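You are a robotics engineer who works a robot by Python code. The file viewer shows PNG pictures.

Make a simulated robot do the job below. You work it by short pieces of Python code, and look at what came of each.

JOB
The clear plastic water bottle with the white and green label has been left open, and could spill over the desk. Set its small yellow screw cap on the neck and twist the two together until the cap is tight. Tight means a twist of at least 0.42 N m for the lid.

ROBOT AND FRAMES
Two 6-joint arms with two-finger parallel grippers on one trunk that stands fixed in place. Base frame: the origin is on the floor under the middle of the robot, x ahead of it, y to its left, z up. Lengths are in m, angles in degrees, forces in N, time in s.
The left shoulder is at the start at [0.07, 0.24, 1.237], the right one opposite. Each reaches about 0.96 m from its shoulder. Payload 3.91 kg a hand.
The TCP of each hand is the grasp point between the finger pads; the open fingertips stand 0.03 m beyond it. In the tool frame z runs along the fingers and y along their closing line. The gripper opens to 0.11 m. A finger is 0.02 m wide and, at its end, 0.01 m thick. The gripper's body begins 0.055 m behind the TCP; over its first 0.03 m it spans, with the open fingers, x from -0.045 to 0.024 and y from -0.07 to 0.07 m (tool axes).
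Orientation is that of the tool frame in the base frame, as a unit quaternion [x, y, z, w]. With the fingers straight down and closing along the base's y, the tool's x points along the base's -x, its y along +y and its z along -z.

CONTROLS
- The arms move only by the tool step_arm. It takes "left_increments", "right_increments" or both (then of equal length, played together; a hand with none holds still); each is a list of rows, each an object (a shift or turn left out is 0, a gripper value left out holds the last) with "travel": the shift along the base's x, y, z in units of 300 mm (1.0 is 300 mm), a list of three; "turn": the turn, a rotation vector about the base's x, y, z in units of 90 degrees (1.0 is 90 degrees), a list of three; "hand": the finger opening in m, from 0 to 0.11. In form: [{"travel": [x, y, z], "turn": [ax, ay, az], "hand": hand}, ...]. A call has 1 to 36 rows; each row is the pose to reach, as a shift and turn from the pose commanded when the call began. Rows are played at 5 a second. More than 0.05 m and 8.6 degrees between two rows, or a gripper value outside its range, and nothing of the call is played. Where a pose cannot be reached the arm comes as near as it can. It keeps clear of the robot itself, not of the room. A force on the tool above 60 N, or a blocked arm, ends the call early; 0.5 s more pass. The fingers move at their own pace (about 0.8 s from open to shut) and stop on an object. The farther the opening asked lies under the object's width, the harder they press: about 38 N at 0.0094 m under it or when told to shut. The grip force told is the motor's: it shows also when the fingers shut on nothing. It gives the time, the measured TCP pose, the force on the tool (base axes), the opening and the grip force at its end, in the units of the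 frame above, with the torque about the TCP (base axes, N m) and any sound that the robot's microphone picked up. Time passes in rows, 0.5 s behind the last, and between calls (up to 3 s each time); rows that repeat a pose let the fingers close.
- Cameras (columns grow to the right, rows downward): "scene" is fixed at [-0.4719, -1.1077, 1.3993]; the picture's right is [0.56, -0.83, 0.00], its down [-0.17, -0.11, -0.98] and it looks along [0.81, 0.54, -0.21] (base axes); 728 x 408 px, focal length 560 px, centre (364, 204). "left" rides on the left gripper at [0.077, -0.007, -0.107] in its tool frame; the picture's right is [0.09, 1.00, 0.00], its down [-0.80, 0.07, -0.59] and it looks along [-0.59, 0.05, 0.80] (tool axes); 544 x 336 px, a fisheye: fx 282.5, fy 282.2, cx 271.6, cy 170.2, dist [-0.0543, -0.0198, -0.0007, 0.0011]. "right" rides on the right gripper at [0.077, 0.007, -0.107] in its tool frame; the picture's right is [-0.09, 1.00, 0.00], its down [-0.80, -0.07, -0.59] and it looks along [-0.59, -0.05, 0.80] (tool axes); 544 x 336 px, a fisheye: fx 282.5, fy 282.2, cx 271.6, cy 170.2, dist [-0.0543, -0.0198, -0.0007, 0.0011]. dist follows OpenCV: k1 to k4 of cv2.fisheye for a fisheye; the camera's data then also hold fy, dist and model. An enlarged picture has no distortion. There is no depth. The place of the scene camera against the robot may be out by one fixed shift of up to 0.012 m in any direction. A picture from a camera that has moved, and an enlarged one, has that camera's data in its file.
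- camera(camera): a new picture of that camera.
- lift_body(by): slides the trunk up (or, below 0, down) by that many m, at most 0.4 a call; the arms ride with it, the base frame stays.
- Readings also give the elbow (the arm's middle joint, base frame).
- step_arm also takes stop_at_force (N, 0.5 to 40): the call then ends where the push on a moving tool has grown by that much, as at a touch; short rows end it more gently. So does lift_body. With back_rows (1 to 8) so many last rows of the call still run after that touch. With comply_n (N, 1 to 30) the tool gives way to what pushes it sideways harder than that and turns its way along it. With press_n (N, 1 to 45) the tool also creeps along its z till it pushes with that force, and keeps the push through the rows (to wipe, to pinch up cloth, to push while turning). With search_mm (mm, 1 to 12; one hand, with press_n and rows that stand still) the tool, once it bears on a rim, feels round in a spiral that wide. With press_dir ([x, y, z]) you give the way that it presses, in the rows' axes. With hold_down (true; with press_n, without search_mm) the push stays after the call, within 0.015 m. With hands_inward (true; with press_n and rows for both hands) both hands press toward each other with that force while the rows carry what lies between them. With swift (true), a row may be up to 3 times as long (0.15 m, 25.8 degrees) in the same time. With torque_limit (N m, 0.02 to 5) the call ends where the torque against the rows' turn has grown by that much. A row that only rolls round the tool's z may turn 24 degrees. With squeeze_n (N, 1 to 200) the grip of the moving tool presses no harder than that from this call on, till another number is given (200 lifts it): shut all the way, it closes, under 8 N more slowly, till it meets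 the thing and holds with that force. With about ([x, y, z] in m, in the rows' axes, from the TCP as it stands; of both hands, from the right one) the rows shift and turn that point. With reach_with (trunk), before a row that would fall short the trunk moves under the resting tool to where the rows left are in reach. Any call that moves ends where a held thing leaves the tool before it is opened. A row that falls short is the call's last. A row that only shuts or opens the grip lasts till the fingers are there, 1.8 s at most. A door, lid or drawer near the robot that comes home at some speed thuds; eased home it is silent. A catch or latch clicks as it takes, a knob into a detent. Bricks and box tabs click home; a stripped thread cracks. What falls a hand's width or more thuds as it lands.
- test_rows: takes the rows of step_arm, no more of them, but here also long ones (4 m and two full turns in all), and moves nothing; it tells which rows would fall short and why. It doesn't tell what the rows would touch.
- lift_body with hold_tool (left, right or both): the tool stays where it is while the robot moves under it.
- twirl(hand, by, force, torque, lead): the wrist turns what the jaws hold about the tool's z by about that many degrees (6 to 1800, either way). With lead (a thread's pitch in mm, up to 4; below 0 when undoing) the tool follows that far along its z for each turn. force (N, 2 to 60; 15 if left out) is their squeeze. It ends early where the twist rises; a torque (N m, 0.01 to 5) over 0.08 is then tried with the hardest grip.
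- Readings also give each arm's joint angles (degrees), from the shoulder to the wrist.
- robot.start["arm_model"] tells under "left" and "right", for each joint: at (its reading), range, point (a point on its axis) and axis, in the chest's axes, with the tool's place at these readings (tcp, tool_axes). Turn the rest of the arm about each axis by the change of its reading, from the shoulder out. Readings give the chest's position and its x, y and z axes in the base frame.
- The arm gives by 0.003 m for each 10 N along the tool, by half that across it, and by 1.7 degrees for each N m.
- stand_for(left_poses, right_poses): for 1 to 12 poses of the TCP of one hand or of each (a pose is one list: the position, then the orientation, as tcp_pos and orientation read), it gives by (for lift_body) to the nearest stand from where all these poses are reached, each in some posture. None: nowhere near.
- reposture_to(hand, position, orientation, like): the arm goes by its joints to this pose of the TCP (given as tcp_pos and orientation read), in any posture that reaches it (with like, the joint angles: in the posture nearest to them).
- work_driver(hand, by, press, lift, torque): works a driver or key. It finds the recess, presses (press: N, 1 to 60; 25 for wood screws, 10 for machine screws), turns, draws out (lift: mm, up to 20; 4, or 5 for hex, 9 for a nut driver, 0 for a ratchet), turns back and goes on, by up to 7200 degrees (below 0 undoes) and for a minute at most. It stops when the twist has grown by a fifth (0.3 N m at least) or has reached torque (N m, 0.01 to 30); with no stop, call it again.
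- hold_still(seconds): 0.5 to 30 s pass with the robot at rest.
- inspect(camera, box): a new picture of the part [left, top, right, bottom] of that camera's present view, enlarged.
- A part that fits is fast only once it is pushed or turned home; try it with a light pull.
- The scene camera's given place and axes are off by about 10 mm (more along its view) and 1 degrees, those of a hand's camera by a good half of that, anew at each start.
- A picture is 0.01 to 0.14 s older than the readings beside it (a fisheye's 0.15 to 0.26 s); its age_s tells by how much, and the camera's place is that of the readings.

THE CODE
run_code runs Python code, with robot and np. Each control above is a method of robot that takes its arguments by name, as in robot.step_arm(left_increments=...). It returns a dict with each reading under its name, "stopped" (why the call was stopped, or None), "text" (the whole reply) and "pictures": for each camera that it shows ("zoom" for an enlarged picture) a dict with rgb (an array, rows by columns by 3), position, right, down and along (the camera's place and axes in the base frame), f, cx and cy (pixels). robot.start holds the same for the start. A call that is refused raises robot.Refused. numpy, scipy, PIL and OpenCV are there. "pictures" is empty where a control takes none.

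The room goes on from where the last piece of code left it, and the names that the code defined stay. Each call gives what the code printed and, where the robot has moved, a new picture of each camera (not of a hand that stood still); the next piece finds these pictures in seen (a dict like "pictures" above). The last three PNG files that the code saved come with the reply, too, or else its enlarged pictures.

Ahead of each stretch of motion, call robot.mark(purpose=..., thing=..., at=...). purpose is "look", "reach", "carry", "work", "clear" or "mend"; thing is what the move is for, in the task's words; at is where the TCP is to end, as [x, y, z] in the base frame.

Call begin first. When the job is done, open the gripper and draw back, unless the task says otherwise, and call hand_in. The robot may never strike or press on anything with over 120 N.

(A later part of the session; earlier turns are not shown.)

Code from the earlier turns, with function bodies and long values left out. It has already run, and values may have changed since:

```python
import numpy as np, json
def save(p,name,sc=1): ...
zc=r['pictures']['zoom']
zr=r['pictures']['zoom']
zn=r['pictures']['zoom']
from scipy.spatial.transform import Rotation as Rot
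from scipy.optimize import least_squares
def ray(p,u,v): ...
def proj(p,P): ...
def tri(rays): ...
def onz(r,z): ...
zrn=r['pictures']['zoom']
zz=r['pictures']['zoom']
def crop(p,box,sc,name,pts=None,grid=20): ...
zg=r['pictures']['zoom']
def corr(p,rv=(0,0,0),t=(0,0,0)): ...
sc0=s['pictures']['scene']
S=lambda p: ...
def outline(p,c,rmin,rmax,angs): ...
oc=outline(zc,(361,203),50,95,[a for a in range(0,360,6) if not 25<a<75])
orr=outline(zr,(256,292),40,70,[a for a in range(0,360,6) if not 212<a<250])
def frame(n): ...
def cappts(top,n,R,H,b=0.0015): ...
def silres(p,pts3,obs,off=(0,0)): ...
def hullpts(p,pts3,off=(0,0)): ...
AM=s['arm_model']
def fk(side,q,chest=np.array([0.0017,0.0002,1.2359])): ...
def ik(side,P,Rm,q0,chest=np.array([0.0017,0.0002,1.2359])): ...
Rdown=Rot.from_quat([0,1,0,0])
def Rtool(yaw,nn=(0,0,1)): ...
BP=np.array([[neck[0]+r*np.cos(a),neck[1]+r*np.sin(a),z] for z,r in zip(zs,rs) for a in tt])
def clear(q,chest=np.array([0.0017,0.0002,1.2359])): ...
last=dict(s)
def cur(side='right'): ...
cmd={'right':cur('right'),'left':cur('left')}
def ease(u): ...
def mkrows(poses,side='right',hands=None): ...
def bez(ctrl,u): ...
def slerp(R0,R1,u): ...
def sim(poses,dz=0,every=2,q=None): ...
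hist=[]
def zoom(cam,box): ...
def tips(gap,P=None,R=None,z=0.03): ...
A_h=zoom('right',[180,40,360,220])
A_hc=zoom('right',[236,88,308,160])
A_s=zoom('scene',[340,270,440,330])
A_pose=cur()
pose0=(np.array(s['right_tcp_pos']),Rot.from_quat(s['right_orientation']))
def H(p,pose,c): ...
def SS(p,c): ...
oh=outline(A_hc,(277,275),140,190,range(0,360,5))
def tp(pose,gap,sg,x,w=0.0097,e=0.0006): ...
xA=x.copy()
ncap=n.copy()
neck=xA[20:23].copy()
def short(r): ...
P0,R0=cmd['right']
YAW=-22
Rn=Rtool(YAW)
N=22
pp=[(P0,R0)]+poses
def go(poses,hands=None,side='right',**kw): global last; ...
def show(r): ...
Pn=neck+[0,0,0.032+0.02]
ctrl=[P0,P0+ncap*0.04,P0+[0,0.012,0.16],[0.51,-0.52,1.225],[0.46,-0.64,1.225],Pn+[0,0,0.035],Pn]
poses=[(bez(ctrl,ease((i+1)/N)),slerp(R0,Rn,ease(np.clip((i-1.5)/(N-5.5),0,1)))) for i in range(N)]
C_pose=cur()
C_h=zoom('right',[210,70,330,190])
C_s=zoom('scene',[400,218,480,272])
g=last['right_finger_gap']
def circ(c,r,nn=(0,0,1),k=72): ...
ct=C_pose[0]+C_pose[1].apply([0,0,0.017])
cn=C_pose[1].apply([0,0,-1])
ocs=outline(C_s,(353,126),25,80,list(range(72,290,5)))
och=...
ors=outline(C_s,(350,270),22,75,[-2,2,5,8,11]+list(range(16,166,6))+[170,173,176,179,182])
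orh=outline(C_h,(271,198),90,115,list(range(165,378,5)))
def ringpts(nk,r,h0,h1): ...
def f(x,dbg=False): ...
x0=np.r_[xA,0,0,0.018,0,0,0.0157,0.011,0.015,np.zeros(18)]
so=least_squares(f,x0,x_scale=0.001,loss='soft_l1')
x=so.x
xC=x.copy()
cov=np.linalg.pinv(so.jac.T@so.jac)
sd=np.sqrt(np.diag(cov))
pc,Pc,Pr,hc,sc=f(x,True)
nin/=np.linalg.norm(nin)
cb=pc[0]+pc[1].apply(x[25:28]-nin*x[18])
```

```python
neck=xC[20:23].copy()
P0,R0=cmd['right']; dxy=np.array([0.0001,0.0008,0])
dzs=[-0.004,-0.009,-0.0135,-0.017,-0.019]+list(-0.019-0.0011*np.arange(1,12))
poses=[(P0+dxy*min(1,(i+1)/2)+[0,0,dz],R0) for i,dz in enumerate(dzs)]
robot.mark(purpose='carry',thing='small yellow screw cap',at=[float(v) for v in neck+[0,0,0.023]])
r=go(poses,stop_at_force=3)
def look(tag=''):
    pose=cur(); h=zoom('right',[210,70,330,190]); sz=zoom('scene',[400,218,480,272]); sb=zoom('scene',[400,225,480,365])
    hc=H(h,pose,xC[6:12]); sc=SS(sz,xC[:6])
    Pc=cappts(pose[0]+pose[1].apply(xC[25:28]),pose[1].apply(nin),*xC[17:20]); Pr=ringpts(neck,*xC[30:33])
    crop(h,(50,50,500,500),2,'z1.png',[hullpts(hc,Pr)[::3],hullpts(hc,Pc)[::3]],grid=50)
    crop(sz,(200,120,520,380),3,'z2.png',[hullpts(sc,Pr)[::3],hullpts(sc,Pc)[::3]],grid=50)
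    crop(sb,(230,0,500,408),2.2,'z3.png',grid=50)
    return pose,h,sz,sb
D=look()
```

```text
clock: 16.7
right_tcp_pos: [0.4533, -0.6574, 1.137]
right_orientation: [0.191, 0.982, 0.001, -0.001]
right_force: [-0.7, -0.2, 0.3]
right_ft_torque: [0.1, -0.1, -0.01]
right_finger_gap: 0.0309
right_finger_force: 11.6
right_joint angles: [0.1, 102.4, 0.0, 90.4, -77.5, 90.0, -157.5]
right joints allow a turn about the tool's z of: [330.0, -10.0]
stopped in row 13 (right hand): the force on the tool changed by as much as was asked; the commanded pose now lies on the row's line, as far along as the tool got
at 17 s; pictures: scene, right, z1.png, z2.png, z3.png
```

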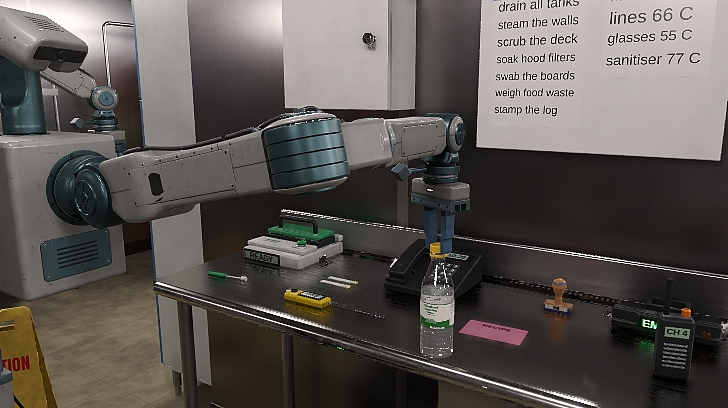

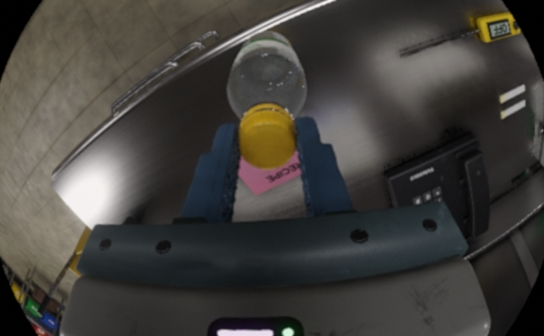

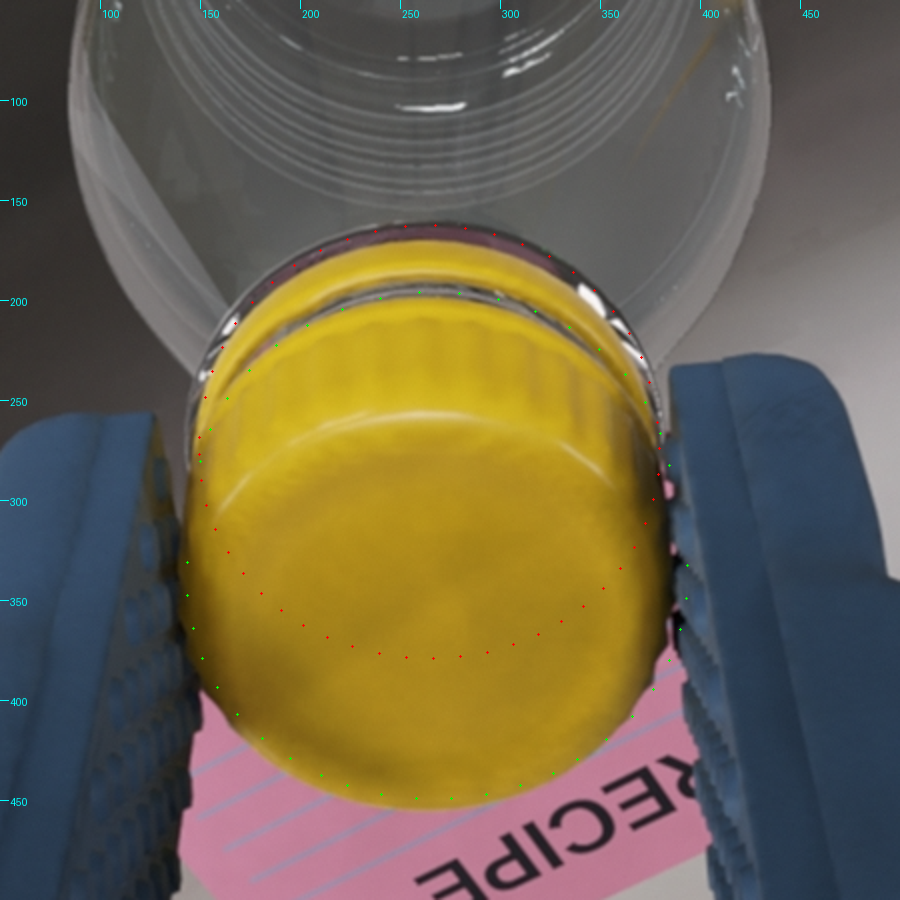

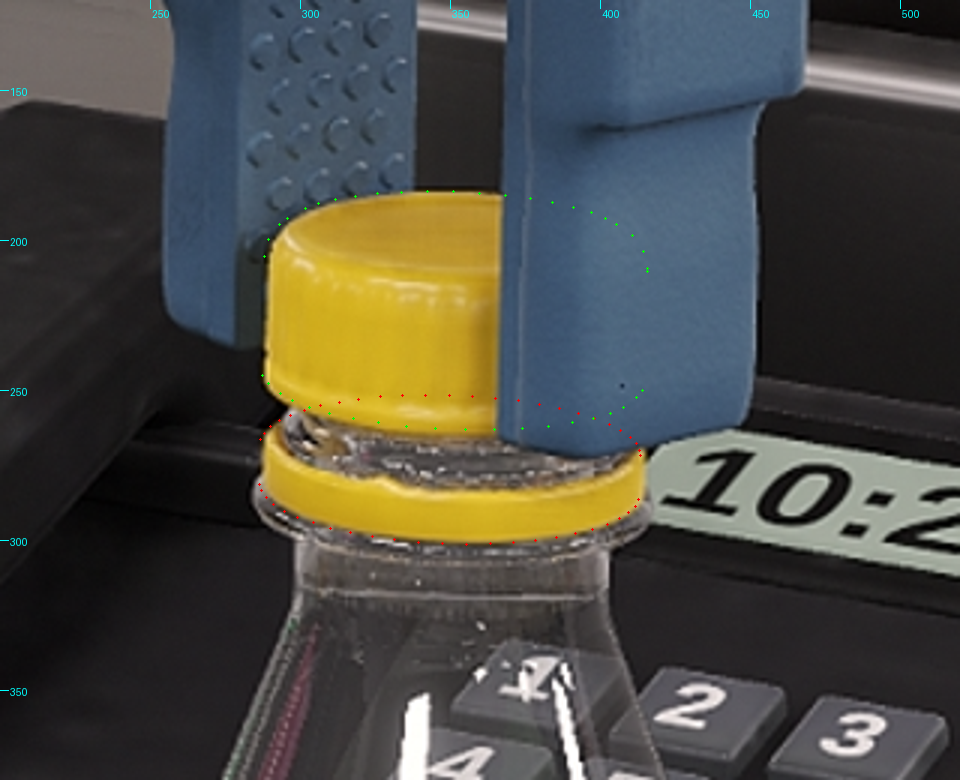

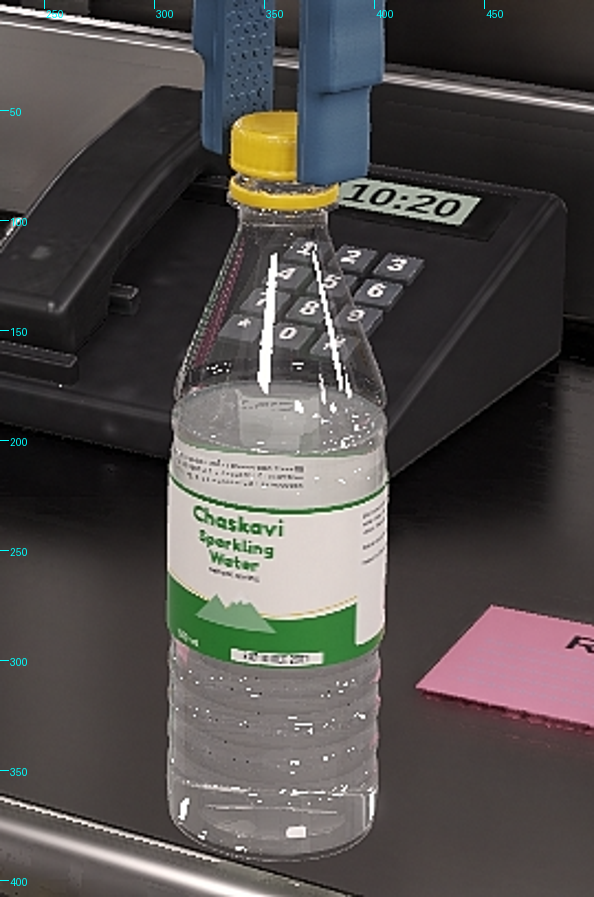

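```python
def twist(deg,step,pre=0,post=0,hand=None,**kw):
    global last
    k=int(np.ceil(abs(deg)/step)); a=[0]*pre+list(np.arange(1,k+1)*deg/k)+[deg]*post
    ax=cmd['right'][1].apply([0,0,1])
    rows=[{'travel':[0,0,0],'turn':[float(v) for v in np.array([0,0,-1.0])*ai/90]} for ai in a]
    if hand is not None:
        for rw in rows: rw['hand']=hand
    r=robot.step_arm(right_increments=rows,**kw); last=r; cmd['right']=cur(); hist.append(r); show(r)
    print('yaw',yaw()); return r
def yaw(): return round(float((cur()[1]*Rdown.inv()).as_euler('zyx',degrees=True)[0]),1)
robot.mark(purpose='work',thing='small yellow screw cap',at=[float(v) for v in neck+[0,0,0.021]])
r=twist(150,15,pre=2,press_n=7,torque_limit=0.12)
E=look()
```

```text
clock: 19.7
right_tcp_pos: [0.4519, -0.6566, 1.1346]
right_orientation: [0.997, 0.072, -0.001, 0.002]
right_force: [0.4, 0.9, 7.4]
right_ft_torque: [-0.04, -0.01, 0.04]
right_finger_gap: 0.0308
right_finger_force: 11.2
right_joint angles: [0.2, 102.0, 0.0, 90.8, -78.3, 90.0, -7.4]
right joints allow a turn about the tool's z of: [180.0, -160.0]
yaw -171.7
at 20 s; pictures: scene, right, z1.png, z2.png, z3.png
```

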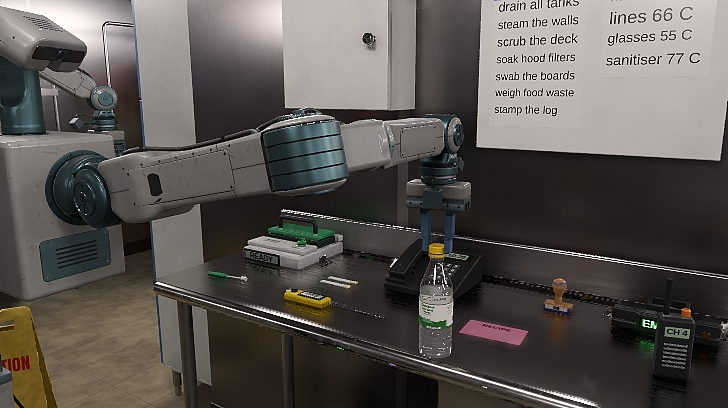

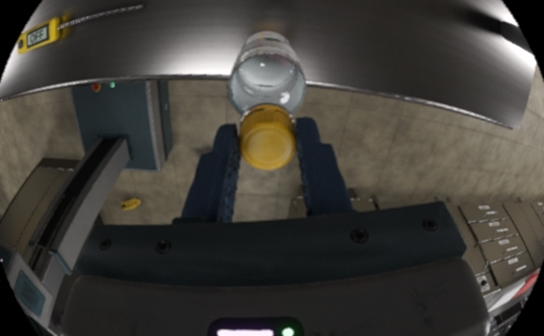

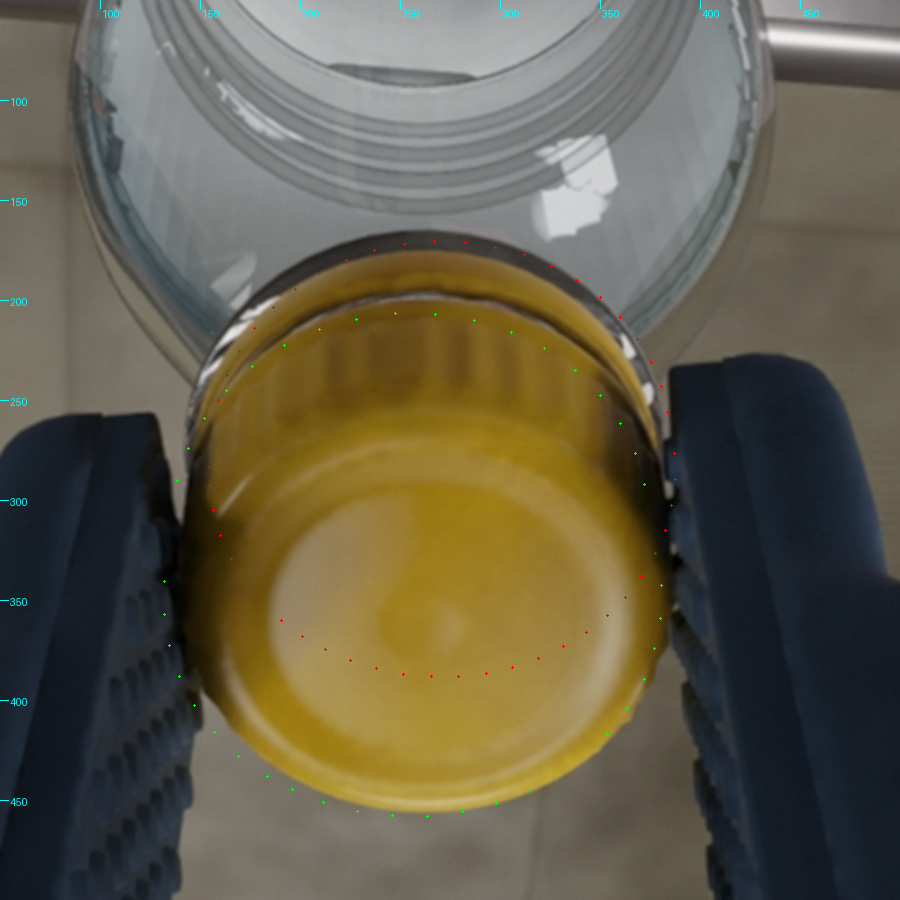

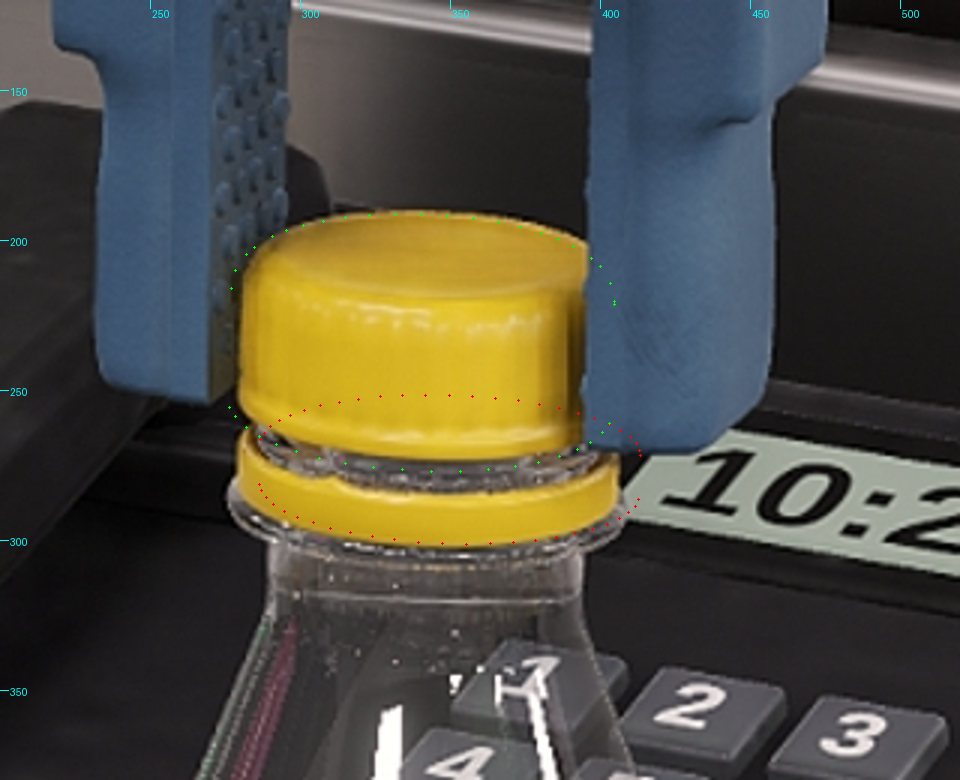

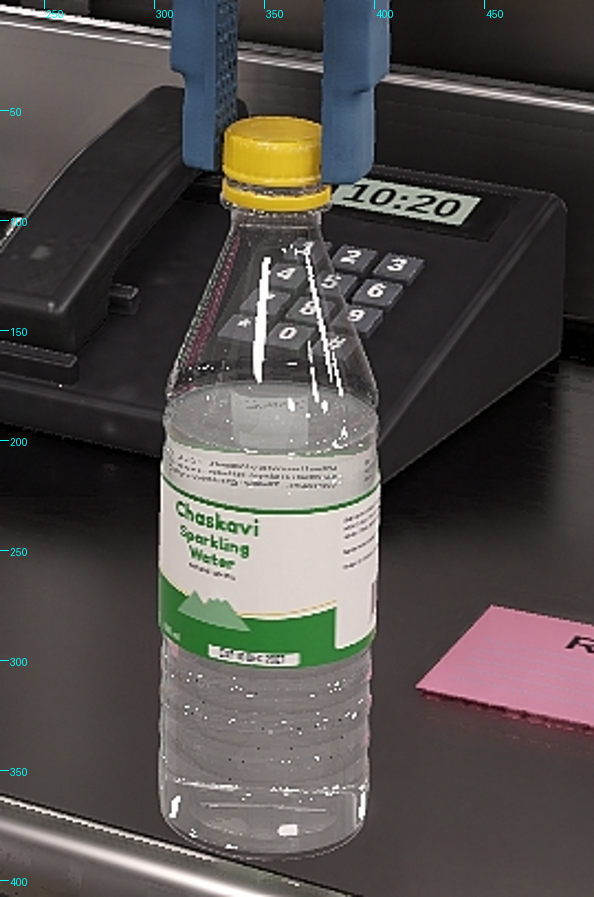

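```python
ab=cur()[1].apply([-0.0006,-0.0003,0]); ab[2]=0
robot.mark(purpose='work',thing='small yellow screw cap',at=[float(v) for v in cur()[0]-[0,0,0.0015]])
r=twist(174,14.5,pre=3,hand=0.0,press_n=16,squeeze_n=30,torque_limit=0.11,about=[float(v) for v in ab])
F=look()
```

```text
clock: 24.5
right_tcp_pos: [0.4501, -0.6549, 1.135]
right_orientation: [-0.124, 0.992, 0.003, 0.001]
right_force: [0.4, 2.6, 15.4]
right_ft_torque: [0.34, 0.06, 0.1]
right_finger_gap: 0.0303
right_finger_force: 28.7
right_joint angles: [1.3, 100.7, 0.0, 90.8, -78.9, 91.0, 166.5]
right joints allow a turn about the tool's z of: [0.0, -340.0]
yaw 14.3
at 24 s; pictures: scene, right, z1.png, z2.png, z3.png
```

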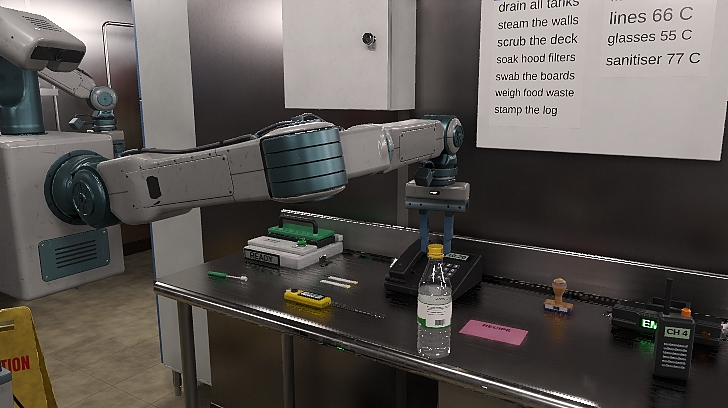

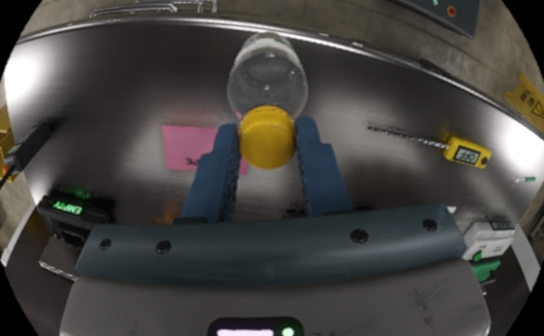

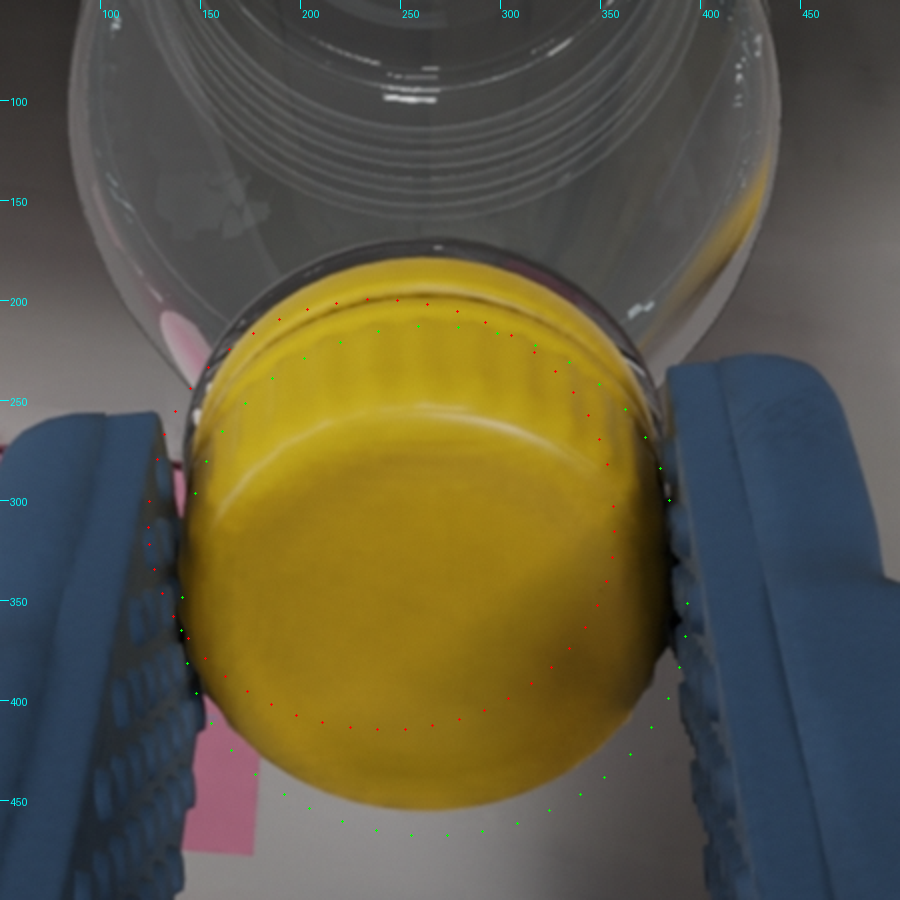

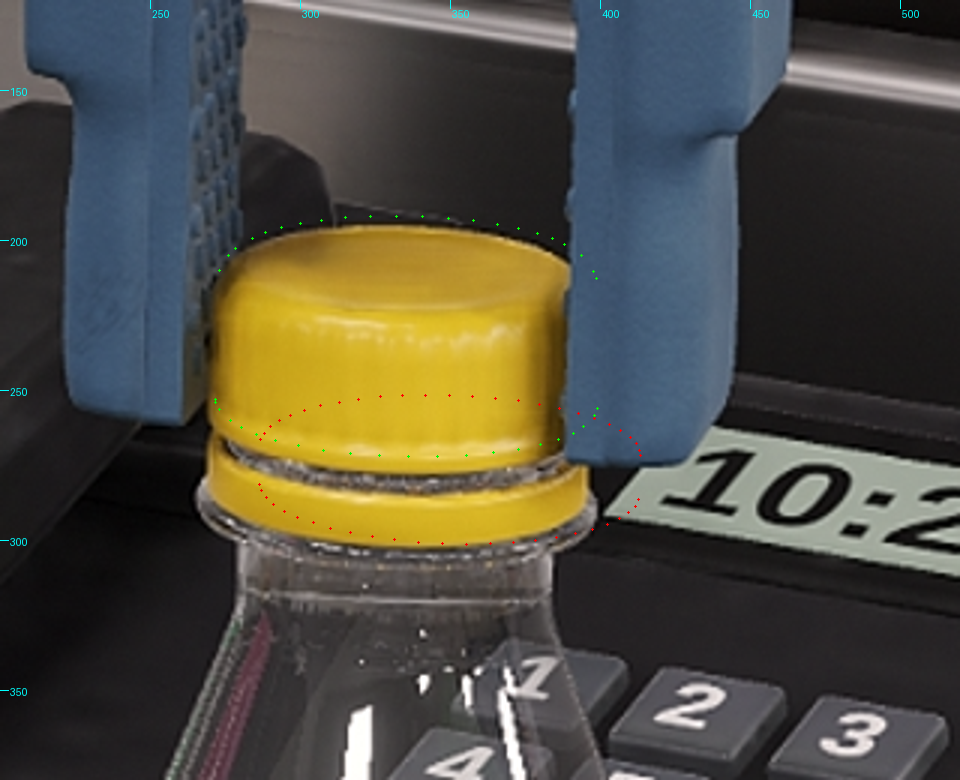

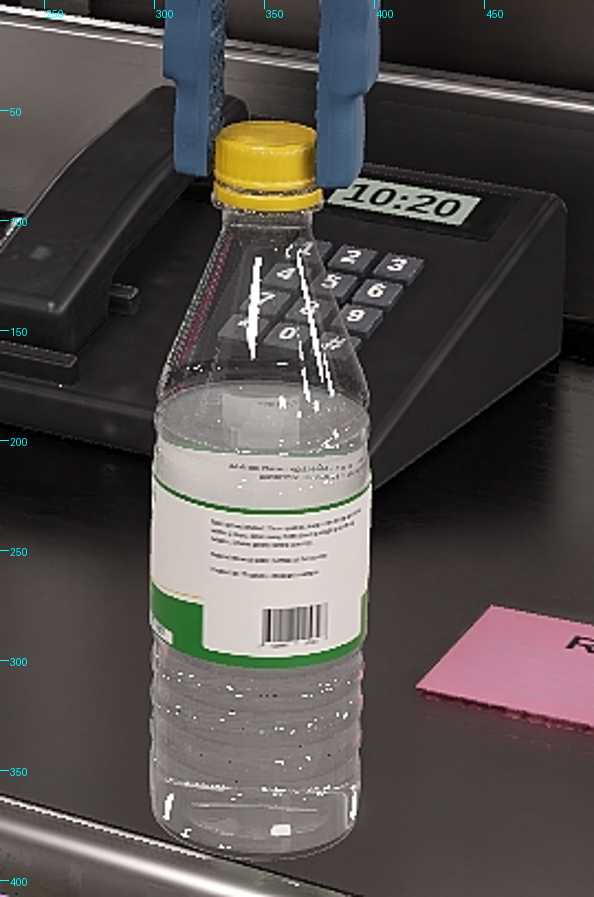

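```python
SC=lambda p:SS(p,xC[:6])
def onax(r,i,v):
    o,d=r; return o+d*(v-o[i])/d[i]
b=onax(ray(SC(sc0),415,108),0,1.0); print('cab back',b.round(3)); fr=onax(ray(SC(sc0),390,110),1,b[1]); print('cab front',fr.round(3),'left',onax(ray(SC(sc0),286,108),0,fr[0]).round(3))
LIM=np.array(AM['right']['range'])
idx=[0,1,3,4,5,6]
def cfg(v):
    qr=np.zeros(7);ql=np.zeros(7);qr[idx]=v[:6];ql[idx]=v[6:12]; ch=np.array([0.0017,0.0002,1.2359+v[12]/1000])
    pr,Rr,ptr,_=fk('right',qr,ch); pl,Rl,ptl,_=fk('left',ql,ch); return qr,ql,pr,Rr,ptr,pl,Rl,ptl
def solve(dz,basez,sgn,marg=6,GD=0.135):
    def g(v):
        qr,ql,pr,Rr,ptr,pl,Rl,ptl=cfg(v); a=Rr[:,2]
        c=pr+a*GD; base=pr+a*0.235
        return np.r_[(pl+Rl[:,2]*0.005-c)*3000,Rl[:,1]@a*500,np.degrees(a[:2])*1.0,np.degrees(Rl[:,2]@a)*0.4,min(0,base[2]-basez)*3000,(v[12]-dz*1000)*2,(v[5]+60)*0.01,min(0,sgn*Rl[2,0])*100]
    lo=np.r_[LIM[idx,0]+marg,LIM[idx,0]+marg,-700]; hi=np.r_[LIM[idx,1]-marg,LIM[idx,1]-marg,208]
    out=[]
    for r5,r6 in((0,-90),(-150,90),(150,90)):
      for l5,l6,l7 in((90,90,90),(90,90,-90),(-90,-90,90),(-90,-90,-90),(90,-90,90),(90,-90,-90),(-90,90,90),(-90,90,-90)):
        so=least_squares(g,[20,-10,100,r5,r6,-60,20,-10,60,l5,l6,l7,dz*1000-1],bounds=(lo,hi),max_nfev=60)
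        out.append((so.cost,so.x))
    out.sort(key=lambda t:t[0]); return out
import time
t0=time.time()
out=solve(0.2,0.95,1); seenk=set()
for c,v in out:
    k=tuple((v[[3,4,9,10,11]]/40).round())
    if k in seenk or c>1500: continue
    seenk.add(k)
    qr,ql,pr,Rr,ptr,pl,Rl,ptl=cfg(v)
    print(round(c),'R',qr.round(0),'L',ql.round(0),'pr',pr.round(3),'ax',Rr[:,2].round(2),'pl',pl.round(3),'lz',Rl[:,2].round(2))
print(time.time()-t0)
```

```text
cab back [ 1.    -0.31   1.351]
cab front [ 0.857 -0.31   1.35 ] left [0.857 0.064 1.351]
76 R [ 57. -17.   0.  56. 158. 109. 161.] L [  40.  -16.    0.   28.  -65.   48. -129.] pr [ 0.761 -0.092  1.18 ] ax [ 0.11 -0.18 -0.98] pl [ 0.773 -0.112  1.047] lz [ 0.6  -0.77  0.2 ]
82 R [ 55. -17.   0.  59. 158. 109.  57.] L [ 42. -15.   0.  30. 100. -49.  62.] pr [ 0.758 -0.098  1.179] ax [ 0.13 -0.17 -0.98] pl [ 0.773 -0.117  1.047] lz [ 0.51 -0.85  0.08]
104 R [ 65. -17.   0.  39. 158. 104. 147.] L [ 48. -16.   0.  14. 124. -49.  46.] pr [ 0.79  -0.081  1.178] ax [ 0.07 -0.24 -0.97] pl [ 0.796 -0.109  1.046] lz [ 0.63 -0.75  0.19]
189 R [ 36. -17.   0.  46. -18.  95. -48.] L [ 56. -17.   0.  36. -32. 109. -54.] pr [ 0.667 -0.03   1.262] ax [0.   0.07 1.  ] pl [ 0.67  -0.019  1.393] lz [-0.45 -0.27  0.85]
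351 R [103. -17.   0.  21. -10.  61. -57.] L [ 120.  -17.    0.    8. -158.  -52.  166.] pr [0.714 0.016 1.915] ax [-0.14  0.19  0.97] pl [0.694 0.041 2.041] lz [0.08 0.13 0.99]
398 R [  42.   -6.    0.   79. -158.  106.  -60.] L [ 37.  -9.   0.  47.  74. -65.  69.] pr [ 0.716 -0.107  1.156] ax [ 0.21  0.44 -0.87] pl [ 0.742 -0.042  1.038] lz [ 0.31 -0.94 -0.18]
404 R [ 35. -17.   0.  37. 156. -98. -76.] L [ 36. -17.   0.  57. 158. -84. -84.] pr [0.66  0.003 1.196] ax [0.1  0.19 0.98] pl [0.673 0.029 1.323] lz [ 0.01 -0.15  0.99]
479 R [  91.  -16.    0.   29. -158.  109.  -67.] L [ 57. -11.   0.  19.  -9.  93. -66.] pr [0.784 0.032 1.447] ax [ 0.05  0.38 -0.92] pl [0.79  0.084 1.316] lz [ 0.17 -0.08  0.98]
485 R [  33.  -13.    0.   92.    9. -100.  -60.] L [ 35.  -8.   0.  53.  67. -66.  66.] pr [ 0.687 -0.076  1.148] ax [ 0.4   0.37 -0.84] pl [ 0.74  -0.022  1.035] lz [ 0.32 -0.91 -0.28]
666 R [  30.  -14.    0.   93.   20. -101. -165.] L [  35.   -1.    0.   54. -107.   85. -110.] pr [ 0.653 -0.034  1.133] ax [ 0.29  0.55 -0.78] pl [0.692 0.045 1.029] lz [ 0.06 -0.96 -0.28]
699 R [  30.   -7.    0.   93. -151.  101.  -60.] L [  32.   -6.    0.   60. -116.   78. -106.] pr [ 0.656 -0.078  1.129] ax [ 0.28  0.58 -0.76] pl [0.693 0.005 1.028] lz [ 0.17 -0.92 -0.34]
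800 R [  64.  -15.    0.   66.   25. -109.  -61.] L [ 47.  -7.   0.  27. -20.  86. -44.] pr [0.753 0.016 1.344] ax [ 0.19  0.56 -0.81] pl [0.776 0.094 1.23 ] lz [ 0.3  -0.29  0.91]
916 R [ 50. -16.   0.  53.  22. -78. -60.] L [ 40. -16.   0.  51. 127.  50.   1.] pr [0.791 0.049 1.126] ax [ 0.31  0.58 -0.75] pl [0.83  0.126 1.028] lz [ 0.73  0.37 -0.57]
1045 R [  36.  -14.    0.   73. -146.   90.  -73.] L [ 40. -10.   0.  63.  -5. -96. -92.] pr [0.7   0.024 1.105] ax [ 0.18  0.73 -0.66] pl [0.724 0.123 1.021] lz [ 0.13 -0.06 -0.99]
1104 R [ 37. -16.   0.  72.  23. -79. -60.] L [ 41. -16.   0.  55. -32. -71. -75.] pr [0.741 0.028 1.109] ax [ 0.39  0.62 -0.68] pl [0.791 0.111 1.022] lz [ 0.48  0.25 -0.84]
1133 R [ 37. -16.   0.  70.  25. -77. -63.] L [ 34. -16.   0.  63. -35. -55. 130.] pr [0.746 0.035 1.104] ax [ 0.39  0.65 -0.65] pl [0.795 0.121 1.019] lz [ 0.7   0.22 -0.68]
1140 R [ 29. -14.   0.  83.  28. -81. -49.] L [  39.  -11.    0.   62.    1.  -84. -100.] pr [0.699 0.002 1.097] ax [ 0.4   0.67 -0.63] pl [0.752 0.093 1.017] lz [ 0.29 -0.19 -0.94]
1203 R [ 46. -17.   0.  54.  33. -80. -60.] L [ 48. -17.   0.  32. 107.  80.  68.] pr [0.75  0.086 1.103] ax [ 0.18  0.74 -0.65] pl [0.773 0.183 1.017] lz [ 0.31  0.81 -0.5 ]
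4.475236654281616
at 24 s; pictures: none, as the robot has not moved
```

```python
Z=SC(zz)
for nm,uv,z in(('mach FL',(406,190),.9),('mach FR',(570,217),.9),('mach BR',(707,160),.9),('swab1',(296,228),.905),('swab2',(415,243),.905),('strip',(640,250),.9),('strip2',(752,255),.9),('phone',(837,275),.9)):
    print(nm,onz(ray(Z,uv[0]/1.5,uv[1]/1.5),z).round(3))
fr_=onz(ray(Z,570/1.5,217/1.5),.9)
print('front top',onax(ray(Z,570/1.5,175/1.5),0,fr_[0]).round(3),'button',onax(ray(Z,582/1.5,122/1.5),1,fr_[1]+0.04).round(3),'handle',onax(ray(Z,625/1.5,62/1.5),1,fr_[1]+0.04).round(3))
def solve2(dz,basez,xmax,GD,marg=4,rb=(-150,100),seeds=((80,-65,66),(-105,70,-110))):
    def g(v):
        qr,ql,pr,Rr,ptr,pl,Rl,ptl=cfg(v); a=Rr[:,2]
        c=pr+a*GD; base=pr+a*0.235
        return np.r_[(pl+Rl[:,2]*0.008-c)*5000,Rl[:,1]@a*1000,np.degrees(a-[0,0,-1])*1.0,np.degrees(Rl[:,2]@a)*0.5,min(0,base[2]-basez)*5000,max(0,base[0]-xmax)*5000,(v[12]-dz*1000)*2,(v[5]+60)*0.01]
    lo=np.r_[LIM[idx,0]+marg,LIM[idx,0]+marg,-700]; hi=np.r_[LIM[idx,1]-marg,LIM[idx,1]-marg,208]
    out=[]
    for sd_ in seeds:
        so=least_squares(g,[30,-10,90,*rb,-60,30,-10,60,*sd_,dz*1000-1],bounds=(lo,hi),max_nfev=1500)
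        out.append((so.cost,so.x))
    out.sort(key=lambda t:t[0]); return out[0]
for rb in((-150,100),(10,-100)):
  for basez,xmax,GD in((0.95,0.55,0.16),(0.95,0.64,0.13),(0.95,0.64,0.18),(1.02,0.72,0.16),(1.07,0.8,0.16)):
    c,v=solve2(0.2,basez,xmax,GD,rb=rb,seeds=((80,-65,66),))
    qr,ql,pr,Rr,ptr,pl,Rl,ptl=cfg(v)
    print(basez,xmax,GD,round(c),'tilt',round(np.degrees(np.arccos(-Rr[2,2]))),'R',qr.round(0),'L',ql.round(0),'pr',pr.round(3),'ax',Rr[:,2].round(2),'pl',pl.round(3),'lz',Rl[:,2].round(2),'lx',Rl[:,0].round(2))
```

```text
mach FL [0.671 0.087 0.9  ]
mach FR [ 0.693 -0.104  0.9  ]
mach BR [ 0.912 -0.103  0.9  ]
swab1 [0.524 0.077 0.905]
swab2 [ 0.552 -0.044  0.905]
strip [ 0.656 -0.215  0.9  ]
strip2 [ 0.698 -0.305  0.9  ]
phone [ 0.695 -0.393  0.9  ]
front top [ 0.693 -0.105  0.941] button [ 0.762 -0.064  0.97 ] handle [ 0.83  -0.064  1.016]
0.95 0.55 0.16 567 tilt 32 R [  13.   16.    0.  127. -134.  111.  -75.] L [  28.  -19.    0.   54.   62. -104.   77.] pr [ 0.482 -0.214  1.149] ax [ 0.29  0.44 -0.85] pl [ 0.532 -0.135  1.015] lz [-0.45 -0.88 -0.15] lx [-0.12 -0.11  0.99]
0.95 0.64 0.13 486 tilt 30 R [  22.   12.    0.  114. -142.  111.  -73.] L [ 58. -19.   0.   6.  62. -95.  60.] pr [ 0.564 -0.224  1.153] ax [ 0.32  0.39 -0.86] pl [ 0.61  -0.167  1.042] lz [-0.52 -0.82 -0.23] lx [-0.18 -0.16  0.97]
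0.95 0.64 0.18 412 tilt 28 R [  22.   17.    0.  114. -140.  111.  -72.] L [ 54. -19.   0.   6.  68. -81.  51.] pr [ 0.564 -0.256  1.157] ax [ 0.32  0.34 -0.88] pl [ 0.625 -0.186  1.   ] lz [-0.3  -0.93 -0.22] lx [-0.26 -0.14  0.95]
1.02 0.72 0.16 93 tilt 14 R [ 106.  -19.    0.    6. -160.  111.  -53.] L [ 44.   3.   0.  86.  69. -84. 135.] pr [0.743 0.052 1.485] ax [-0.1   0.22 -0.97] pl [0.724 0.094 1.331] lz [ 0.35 -0.91 -0.24] lx [ 0.1  -0.22  0.97]
1.07 0.8 0.16 169 tilt 18 R [  80.    5.    0.   27. -160.  111.  -61.] L [ 68. -19.   0.   6.  71. -55.  84.] pr [ 0.813 -0.243  1.293] ax [-0.06  0.31 -0.95] pl [ 0.803 -0.186  1.144] lz [ 0.22 -0.92 -0.31] lx [ 0.06 -0.3   0.95]
0.95 0.55 0.16 558 tilt 34 R [   1.  -19.    0.  140.   -3. -111.  -51.] L [ 12. -19.   0.  81.  55. -93.  64.] pr [ 0.433 -0.146  1.145] ax [ 0.5   0.24 -0.83] pl [ 0.514 -0.1    1.014] lz [-0.09 -0.96 -0.28] lx [-0.49 -0.2   0.85]
0.95 0.64 0.13 374 tilt 27 R [  17.  -19.    0.  124.  -24. -111.  -59.] L [ 54. -19.   0.   6.  76. -95.  36.] pr [ 0.534 -0.179  1.159] ax [ 0.45 -0.07 -0.89] pl [ 0.596 -0.181  1.043] lz [-0.44 -0.9   0.02] lx [-0.39  0.21  0.9 ]
0.95 0.64 0.18 356 tilt 27 R [  18.  -19.    0.  123.  -27. -111.  -60.] L [ 49. -19.   0.   6.  87. -80.  29.] pr [ 0.537 -0.186  1.16 ] ax [ 0.44 -0.11 -0.89] pl [ 0.617 -0.198  0.998] lz [-0.13 -0.99  0.07] lx [-0.44  0.12  0.89]
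1.02 0.72 0.16 49 tilt 10 R [  79.  -19.    0.   22.    0. -111.  -64.] L [ 29.  -5.   0.  67.  77. -63. 108.] pr [0.76  0.007 1.251] ax [-0.17  0.01 -0.99] pl [0.73  0.017 1.095] lz [ 0.43 -0.9  -0.09] lx [ 0.17 -0.01  0.99]
code20:22: RuntimeWarning: invalid value encountered in arccos
  print(basez,xmax,GD,round(c),'tilt',round(np.degrees(np.arccos(-Rr[2,2]))),'R',qr.round(0),'L',ql.round(0),'pr',pr.round(3),'ax',Rr[:,2].round(2),'pl',pl.round(3),'lz',Rl[:,2].round(2),'lx',Rl[:,0].round(2))
Traceback (most recent call last):
  File "code20", line 22, in <module>
    print(basez,xmax,GD,round(c),'tilt',round(np.degrees(np.arccos(-Rr[2,2]))),'R',qr.round(0),'L',ql.round(0),'pr',pr.round(3),'ax',Rr[:,2].round(2),'pl',pl.round(3),'lz',Rl[:,2].round(2),'lx',Rl[:,0].round(2))
                                        ~~~~~^^^^^^^^^^^^^^^^^^^^^^^^^^^^^^^^^
ValueError: cannot convert float NaN to integer
at 24 s; pictures: none, as the robot has not moved
```

```python
def solve3(dz,basez,xmax,GD,marg=4,seed=(60,-90,66),wp=0.5,emin=15):
    def g(v):
        qr,ql,pr,Rr,ptr,pl,Rl,ptl=cfg(v); a=Rr[:,2]
        c=pr+a*GD; base=pr+a*0.235
        return np.r_[(pl+Rl[:,2]*0.008-c)*5000,Rl[:,1]@a*2000,np.degrees(a-[0,0,-1])*1.0,np.degrees(Rl[:,2]@a)*wp,min(0,base[2]-basez)*5000,max(0,base[0]-xmax)*5000,(v[12]-dz*1000)*2,(v[5]+60)*0.01]
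    lo=np.r_[LIM[idx,0]+marg,LIM[idx,0]+marg,-700]; hi=np.r_[LIM[idx,1]-marg,LIM[idx,1]-marg,208]; lo[1]=110; lo[8]=emin
    so=least_squares(g,[-20,135,110,-20,50,-60,30,-10,60,*seed,dz*1000-1],bounds=(lo,hi),max_nfev=2500)
    return so.cost,so.x
sols={}
for dz in(0,0.1,0.2):
  for basez,xmax,GD in((0.96,0.64,0.15),(0.96,0.64,0.18)):
    c,v=solve3(dz,basez,xmax,GD); sols[dz,GD]=v
    qr,ql,pr,Rr,ptr,pl,Rl,ptl=cfg(v)
    print(dz,GD,round(c),'tilt',round(np.degrees(np.arccos(-Rr[2,2]))),'skew',round(np.degrees(np.arcsin(Rl[:,2]@Rr[:,2]))),'R',qr.round(0),'L',ql.round(0),'pr',pr.round(3),'ax',Rr[:,2].round(2),'pl',pl.round(3),'lz',Rl[:,2].round(2),'lx',Rl[:,0].round(2),'lw',ptl[5].round(2),'re',ptr[3].round(2))
```

```text
0 0.15 1719 tilt 55 skew -60 R [-31. 143.   0. 140.  85.  24. -20.] L [  17.  -19.    0.   96.   85. -111.  116.] pr [ 0.419 -0.184  1.094] ax [ 0.32  0.76 -0.57] pl [ 0.47  -0.063  1.008] lz [-0.38 -0.92  0.09] lx [0.03 0.08 1.  ] lw [0.54 0.11 0.99] re [ 0.25 -0.49  1.51]
0 0.18 1357 tilt 49 skew -50 R [-23. 143.   0. 140.  66.  16. -55.] L [  17.  -19.    0.   95.   81. -111.  113.] pr [ 0.417 -0.197  1.115] ax [ 0.29  0.69 -0.66] pl [ 0.473 -0.065  0.996] lz [-0.37 -0.93  0.03] lx [-0.02  0.04  1.  ] lw [0.54 0.11 0.99] re [ 0.22 -0.49  1.53]
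0.1 0.15 1479 tilt 50 skew -60 R [-45. 143.   0. 140. 103.  25. -27.] L [   9.  -19.    0.   87.   84. -109.  101.] pr [ 0.396 -0.193  1.111] ax [ 0.28  0.71 -0.64] pl [ 0.442 -0.079  1.013] lz [-0.36 -0.91  0.17] lx [0.06 0.16 0.98] lw [0.51 0.09 0.98] re [ 0.31 -0.49  1.56]
0.1 0.18 1132 tilt 43 skew -49 R [-37. 143.   0. 140.  99.  15. -43.] L [  11.  -19.    0.   84.   80. -110.   98.] pr [ 0.403 -0.208  1.131] ax [ 0.26  0.63 -0.73] pl [ 0.454 -0.086  0.999] lz [-0.38 -0.92  0.1 ] lx [0.04 0.1  0.99] lw [0.53 0.09 0.98] re [ 0.28 -0.49  1.59]
0.2 0.15 1247 tilt 44 skew -60 R [-60. 143.   0. 140. 118.  29. -37.] L [   1.  -19.    0.   79.   84. -107.   84.] pr [ 0.347 -0.203  1.128] ax [ 0.23  0.66 -0.71] pl [ 0.385 -0.096  1.018] lz [-0.32 -0.91  0.26] lx [0.09 0.25 0.96] lw [0.44 0.08 0.97] re [ 0.36 -0.49  1.58]
0.2 0.18 920 tilt 38 skew -49 R [-53. 143.   0. 140. 127.  20. -34.] L [   6.  -19.    0.   72.   79. -107.   82.] pr [ 0.366 -0.22   1.146] ax [ 0.22  0.57 -0.79] pl [ 0.409 -0.109  1.002] lz [-0.35 -0.92  0.19] lx [0.07 0.18 0.98] lw [0.48 0.07 0.97] re [ 0.34 -0.49  1.62]
at 24 s; pictures: none, as the robot has not moved
```

```python
Z0={}
for side in('left','right'):
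    p,R,pts,axs=fk(side,np.zeros(7),np.zeros(3)); Z0[side]=(p,R,pts,axs)
    print(side,p.round(4),R.round(2).tolist()); print(pts.round(4).tolist()); print(axs.round(3).tolist())
r=robot.inspect(camera='scene',box=[0,0,260,320]); zbod=r['pictures']['zoom']; crop(zbod,(150,0,580,408),2.2,'z1.png',grid=50)
print({k:v for k,v in last.items() if k not in('text','pictures')})
```

```text
left [ 0.0696  0.2402 -0.9594] [[-1.0, -0.0, 0.0], [-0.0, 1.0, -0.0], [-0.0, -0.0, -1.0]]
[[0.0681, 0.166, 0.0008], [0.0681, 0.2402, 0.0007], [0.0683, 0.2402, -0.1223], [0.0887, 0.2401, -0.4094], [0.069, 0.2402, -0.5245], [0.0693, 0.2402, -0.7694], [0.0694, 0.2402, -0.8244]]
[[0.0, -1.0, 0.0], [1.0, 0.0, 0.001], [0.0, 0.0, 0.0], [0.0, -1.0, 0.0], [-0.001, 0.0, 1.0], [0.0, -1.0, 0.0], [-0.001, 0.0, 1.0]]
right [ 0.0695 -0.24   -0.9591] [[-1.0, 0.0, 0.0], [0.0, 1.0, -0.0], [-0.0, -0.0, -1.0]]
[[0.0681, -0.1656, 0.0008], [0.0681, -0.2398, 0.0008], [0.0684, -0.2398, -0.1222], [0.0888, -0.24, -0.4092], [0.0689, -0.2399, -0.5244], [0.0692, -0.2401, -0.7691], [0.0693, -0.24, -0.8241]]
[[0.0, -1.0, 0.0], [-1.0, -0.0, -0.001], [0.0, 0.0, 0.0], [-0.0, -1.0, 0.0], [0.001, -0.0, -1.0], [-0.0, -1.0, 0.0], [0.001, -0.0, -1.0]]
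{'stopped': None, 'clock': 24.5, 'left_tcp_pos': [0.4495, 0.3818, 1.1933], 'left_orientation': [0.0, 1.0, -0.003, 0.0], 'left_force': [-0.1, -0.1, 0.1], 'left_ft_torque': [-0.04, 0.0, 0.0], 'left_finger_gap': 0.11, 'left_finger_force': 0.1, 'left_joint angles': [-10.2, 146.7, 0.0, 118.7, 139.8, -56.5, 18.3], 'left_elbow': [0.1507, 0.4666, 1.5687], 'right_tcp_pos': [0.4501, -0.6549, 1.135], 'right_orientation': [-0.124, 0.992, 0.003, 0.001], 'right_force': [0.4, 2.6, 15.4], 'right_ft_torque': [0.34, 0.06, 0.1], 'right_finger_gap': 0.0303, 'right_finger_force': 28.7, 'right_joint angles': [1.3, 100.7, 0.0, 90.8, -78.9, 91.0, 166.5], 'right_elbow': [0.0891, -0.645, 1.3125], "right joints allow a turn about the tool's z of": [0.0, -340.0], 'trunk travel left (down, up)': [-0.732, 0.208], 'chest position': [0.0011, 0.0034, 1.2379], 'chest axes': [[1.0, 0.0001, -0.0006], [-0.0001, 1.0, -0.0015], [0.0006, 0.0015, 1.0]]}
at 24 s; pictures: z1.png
```

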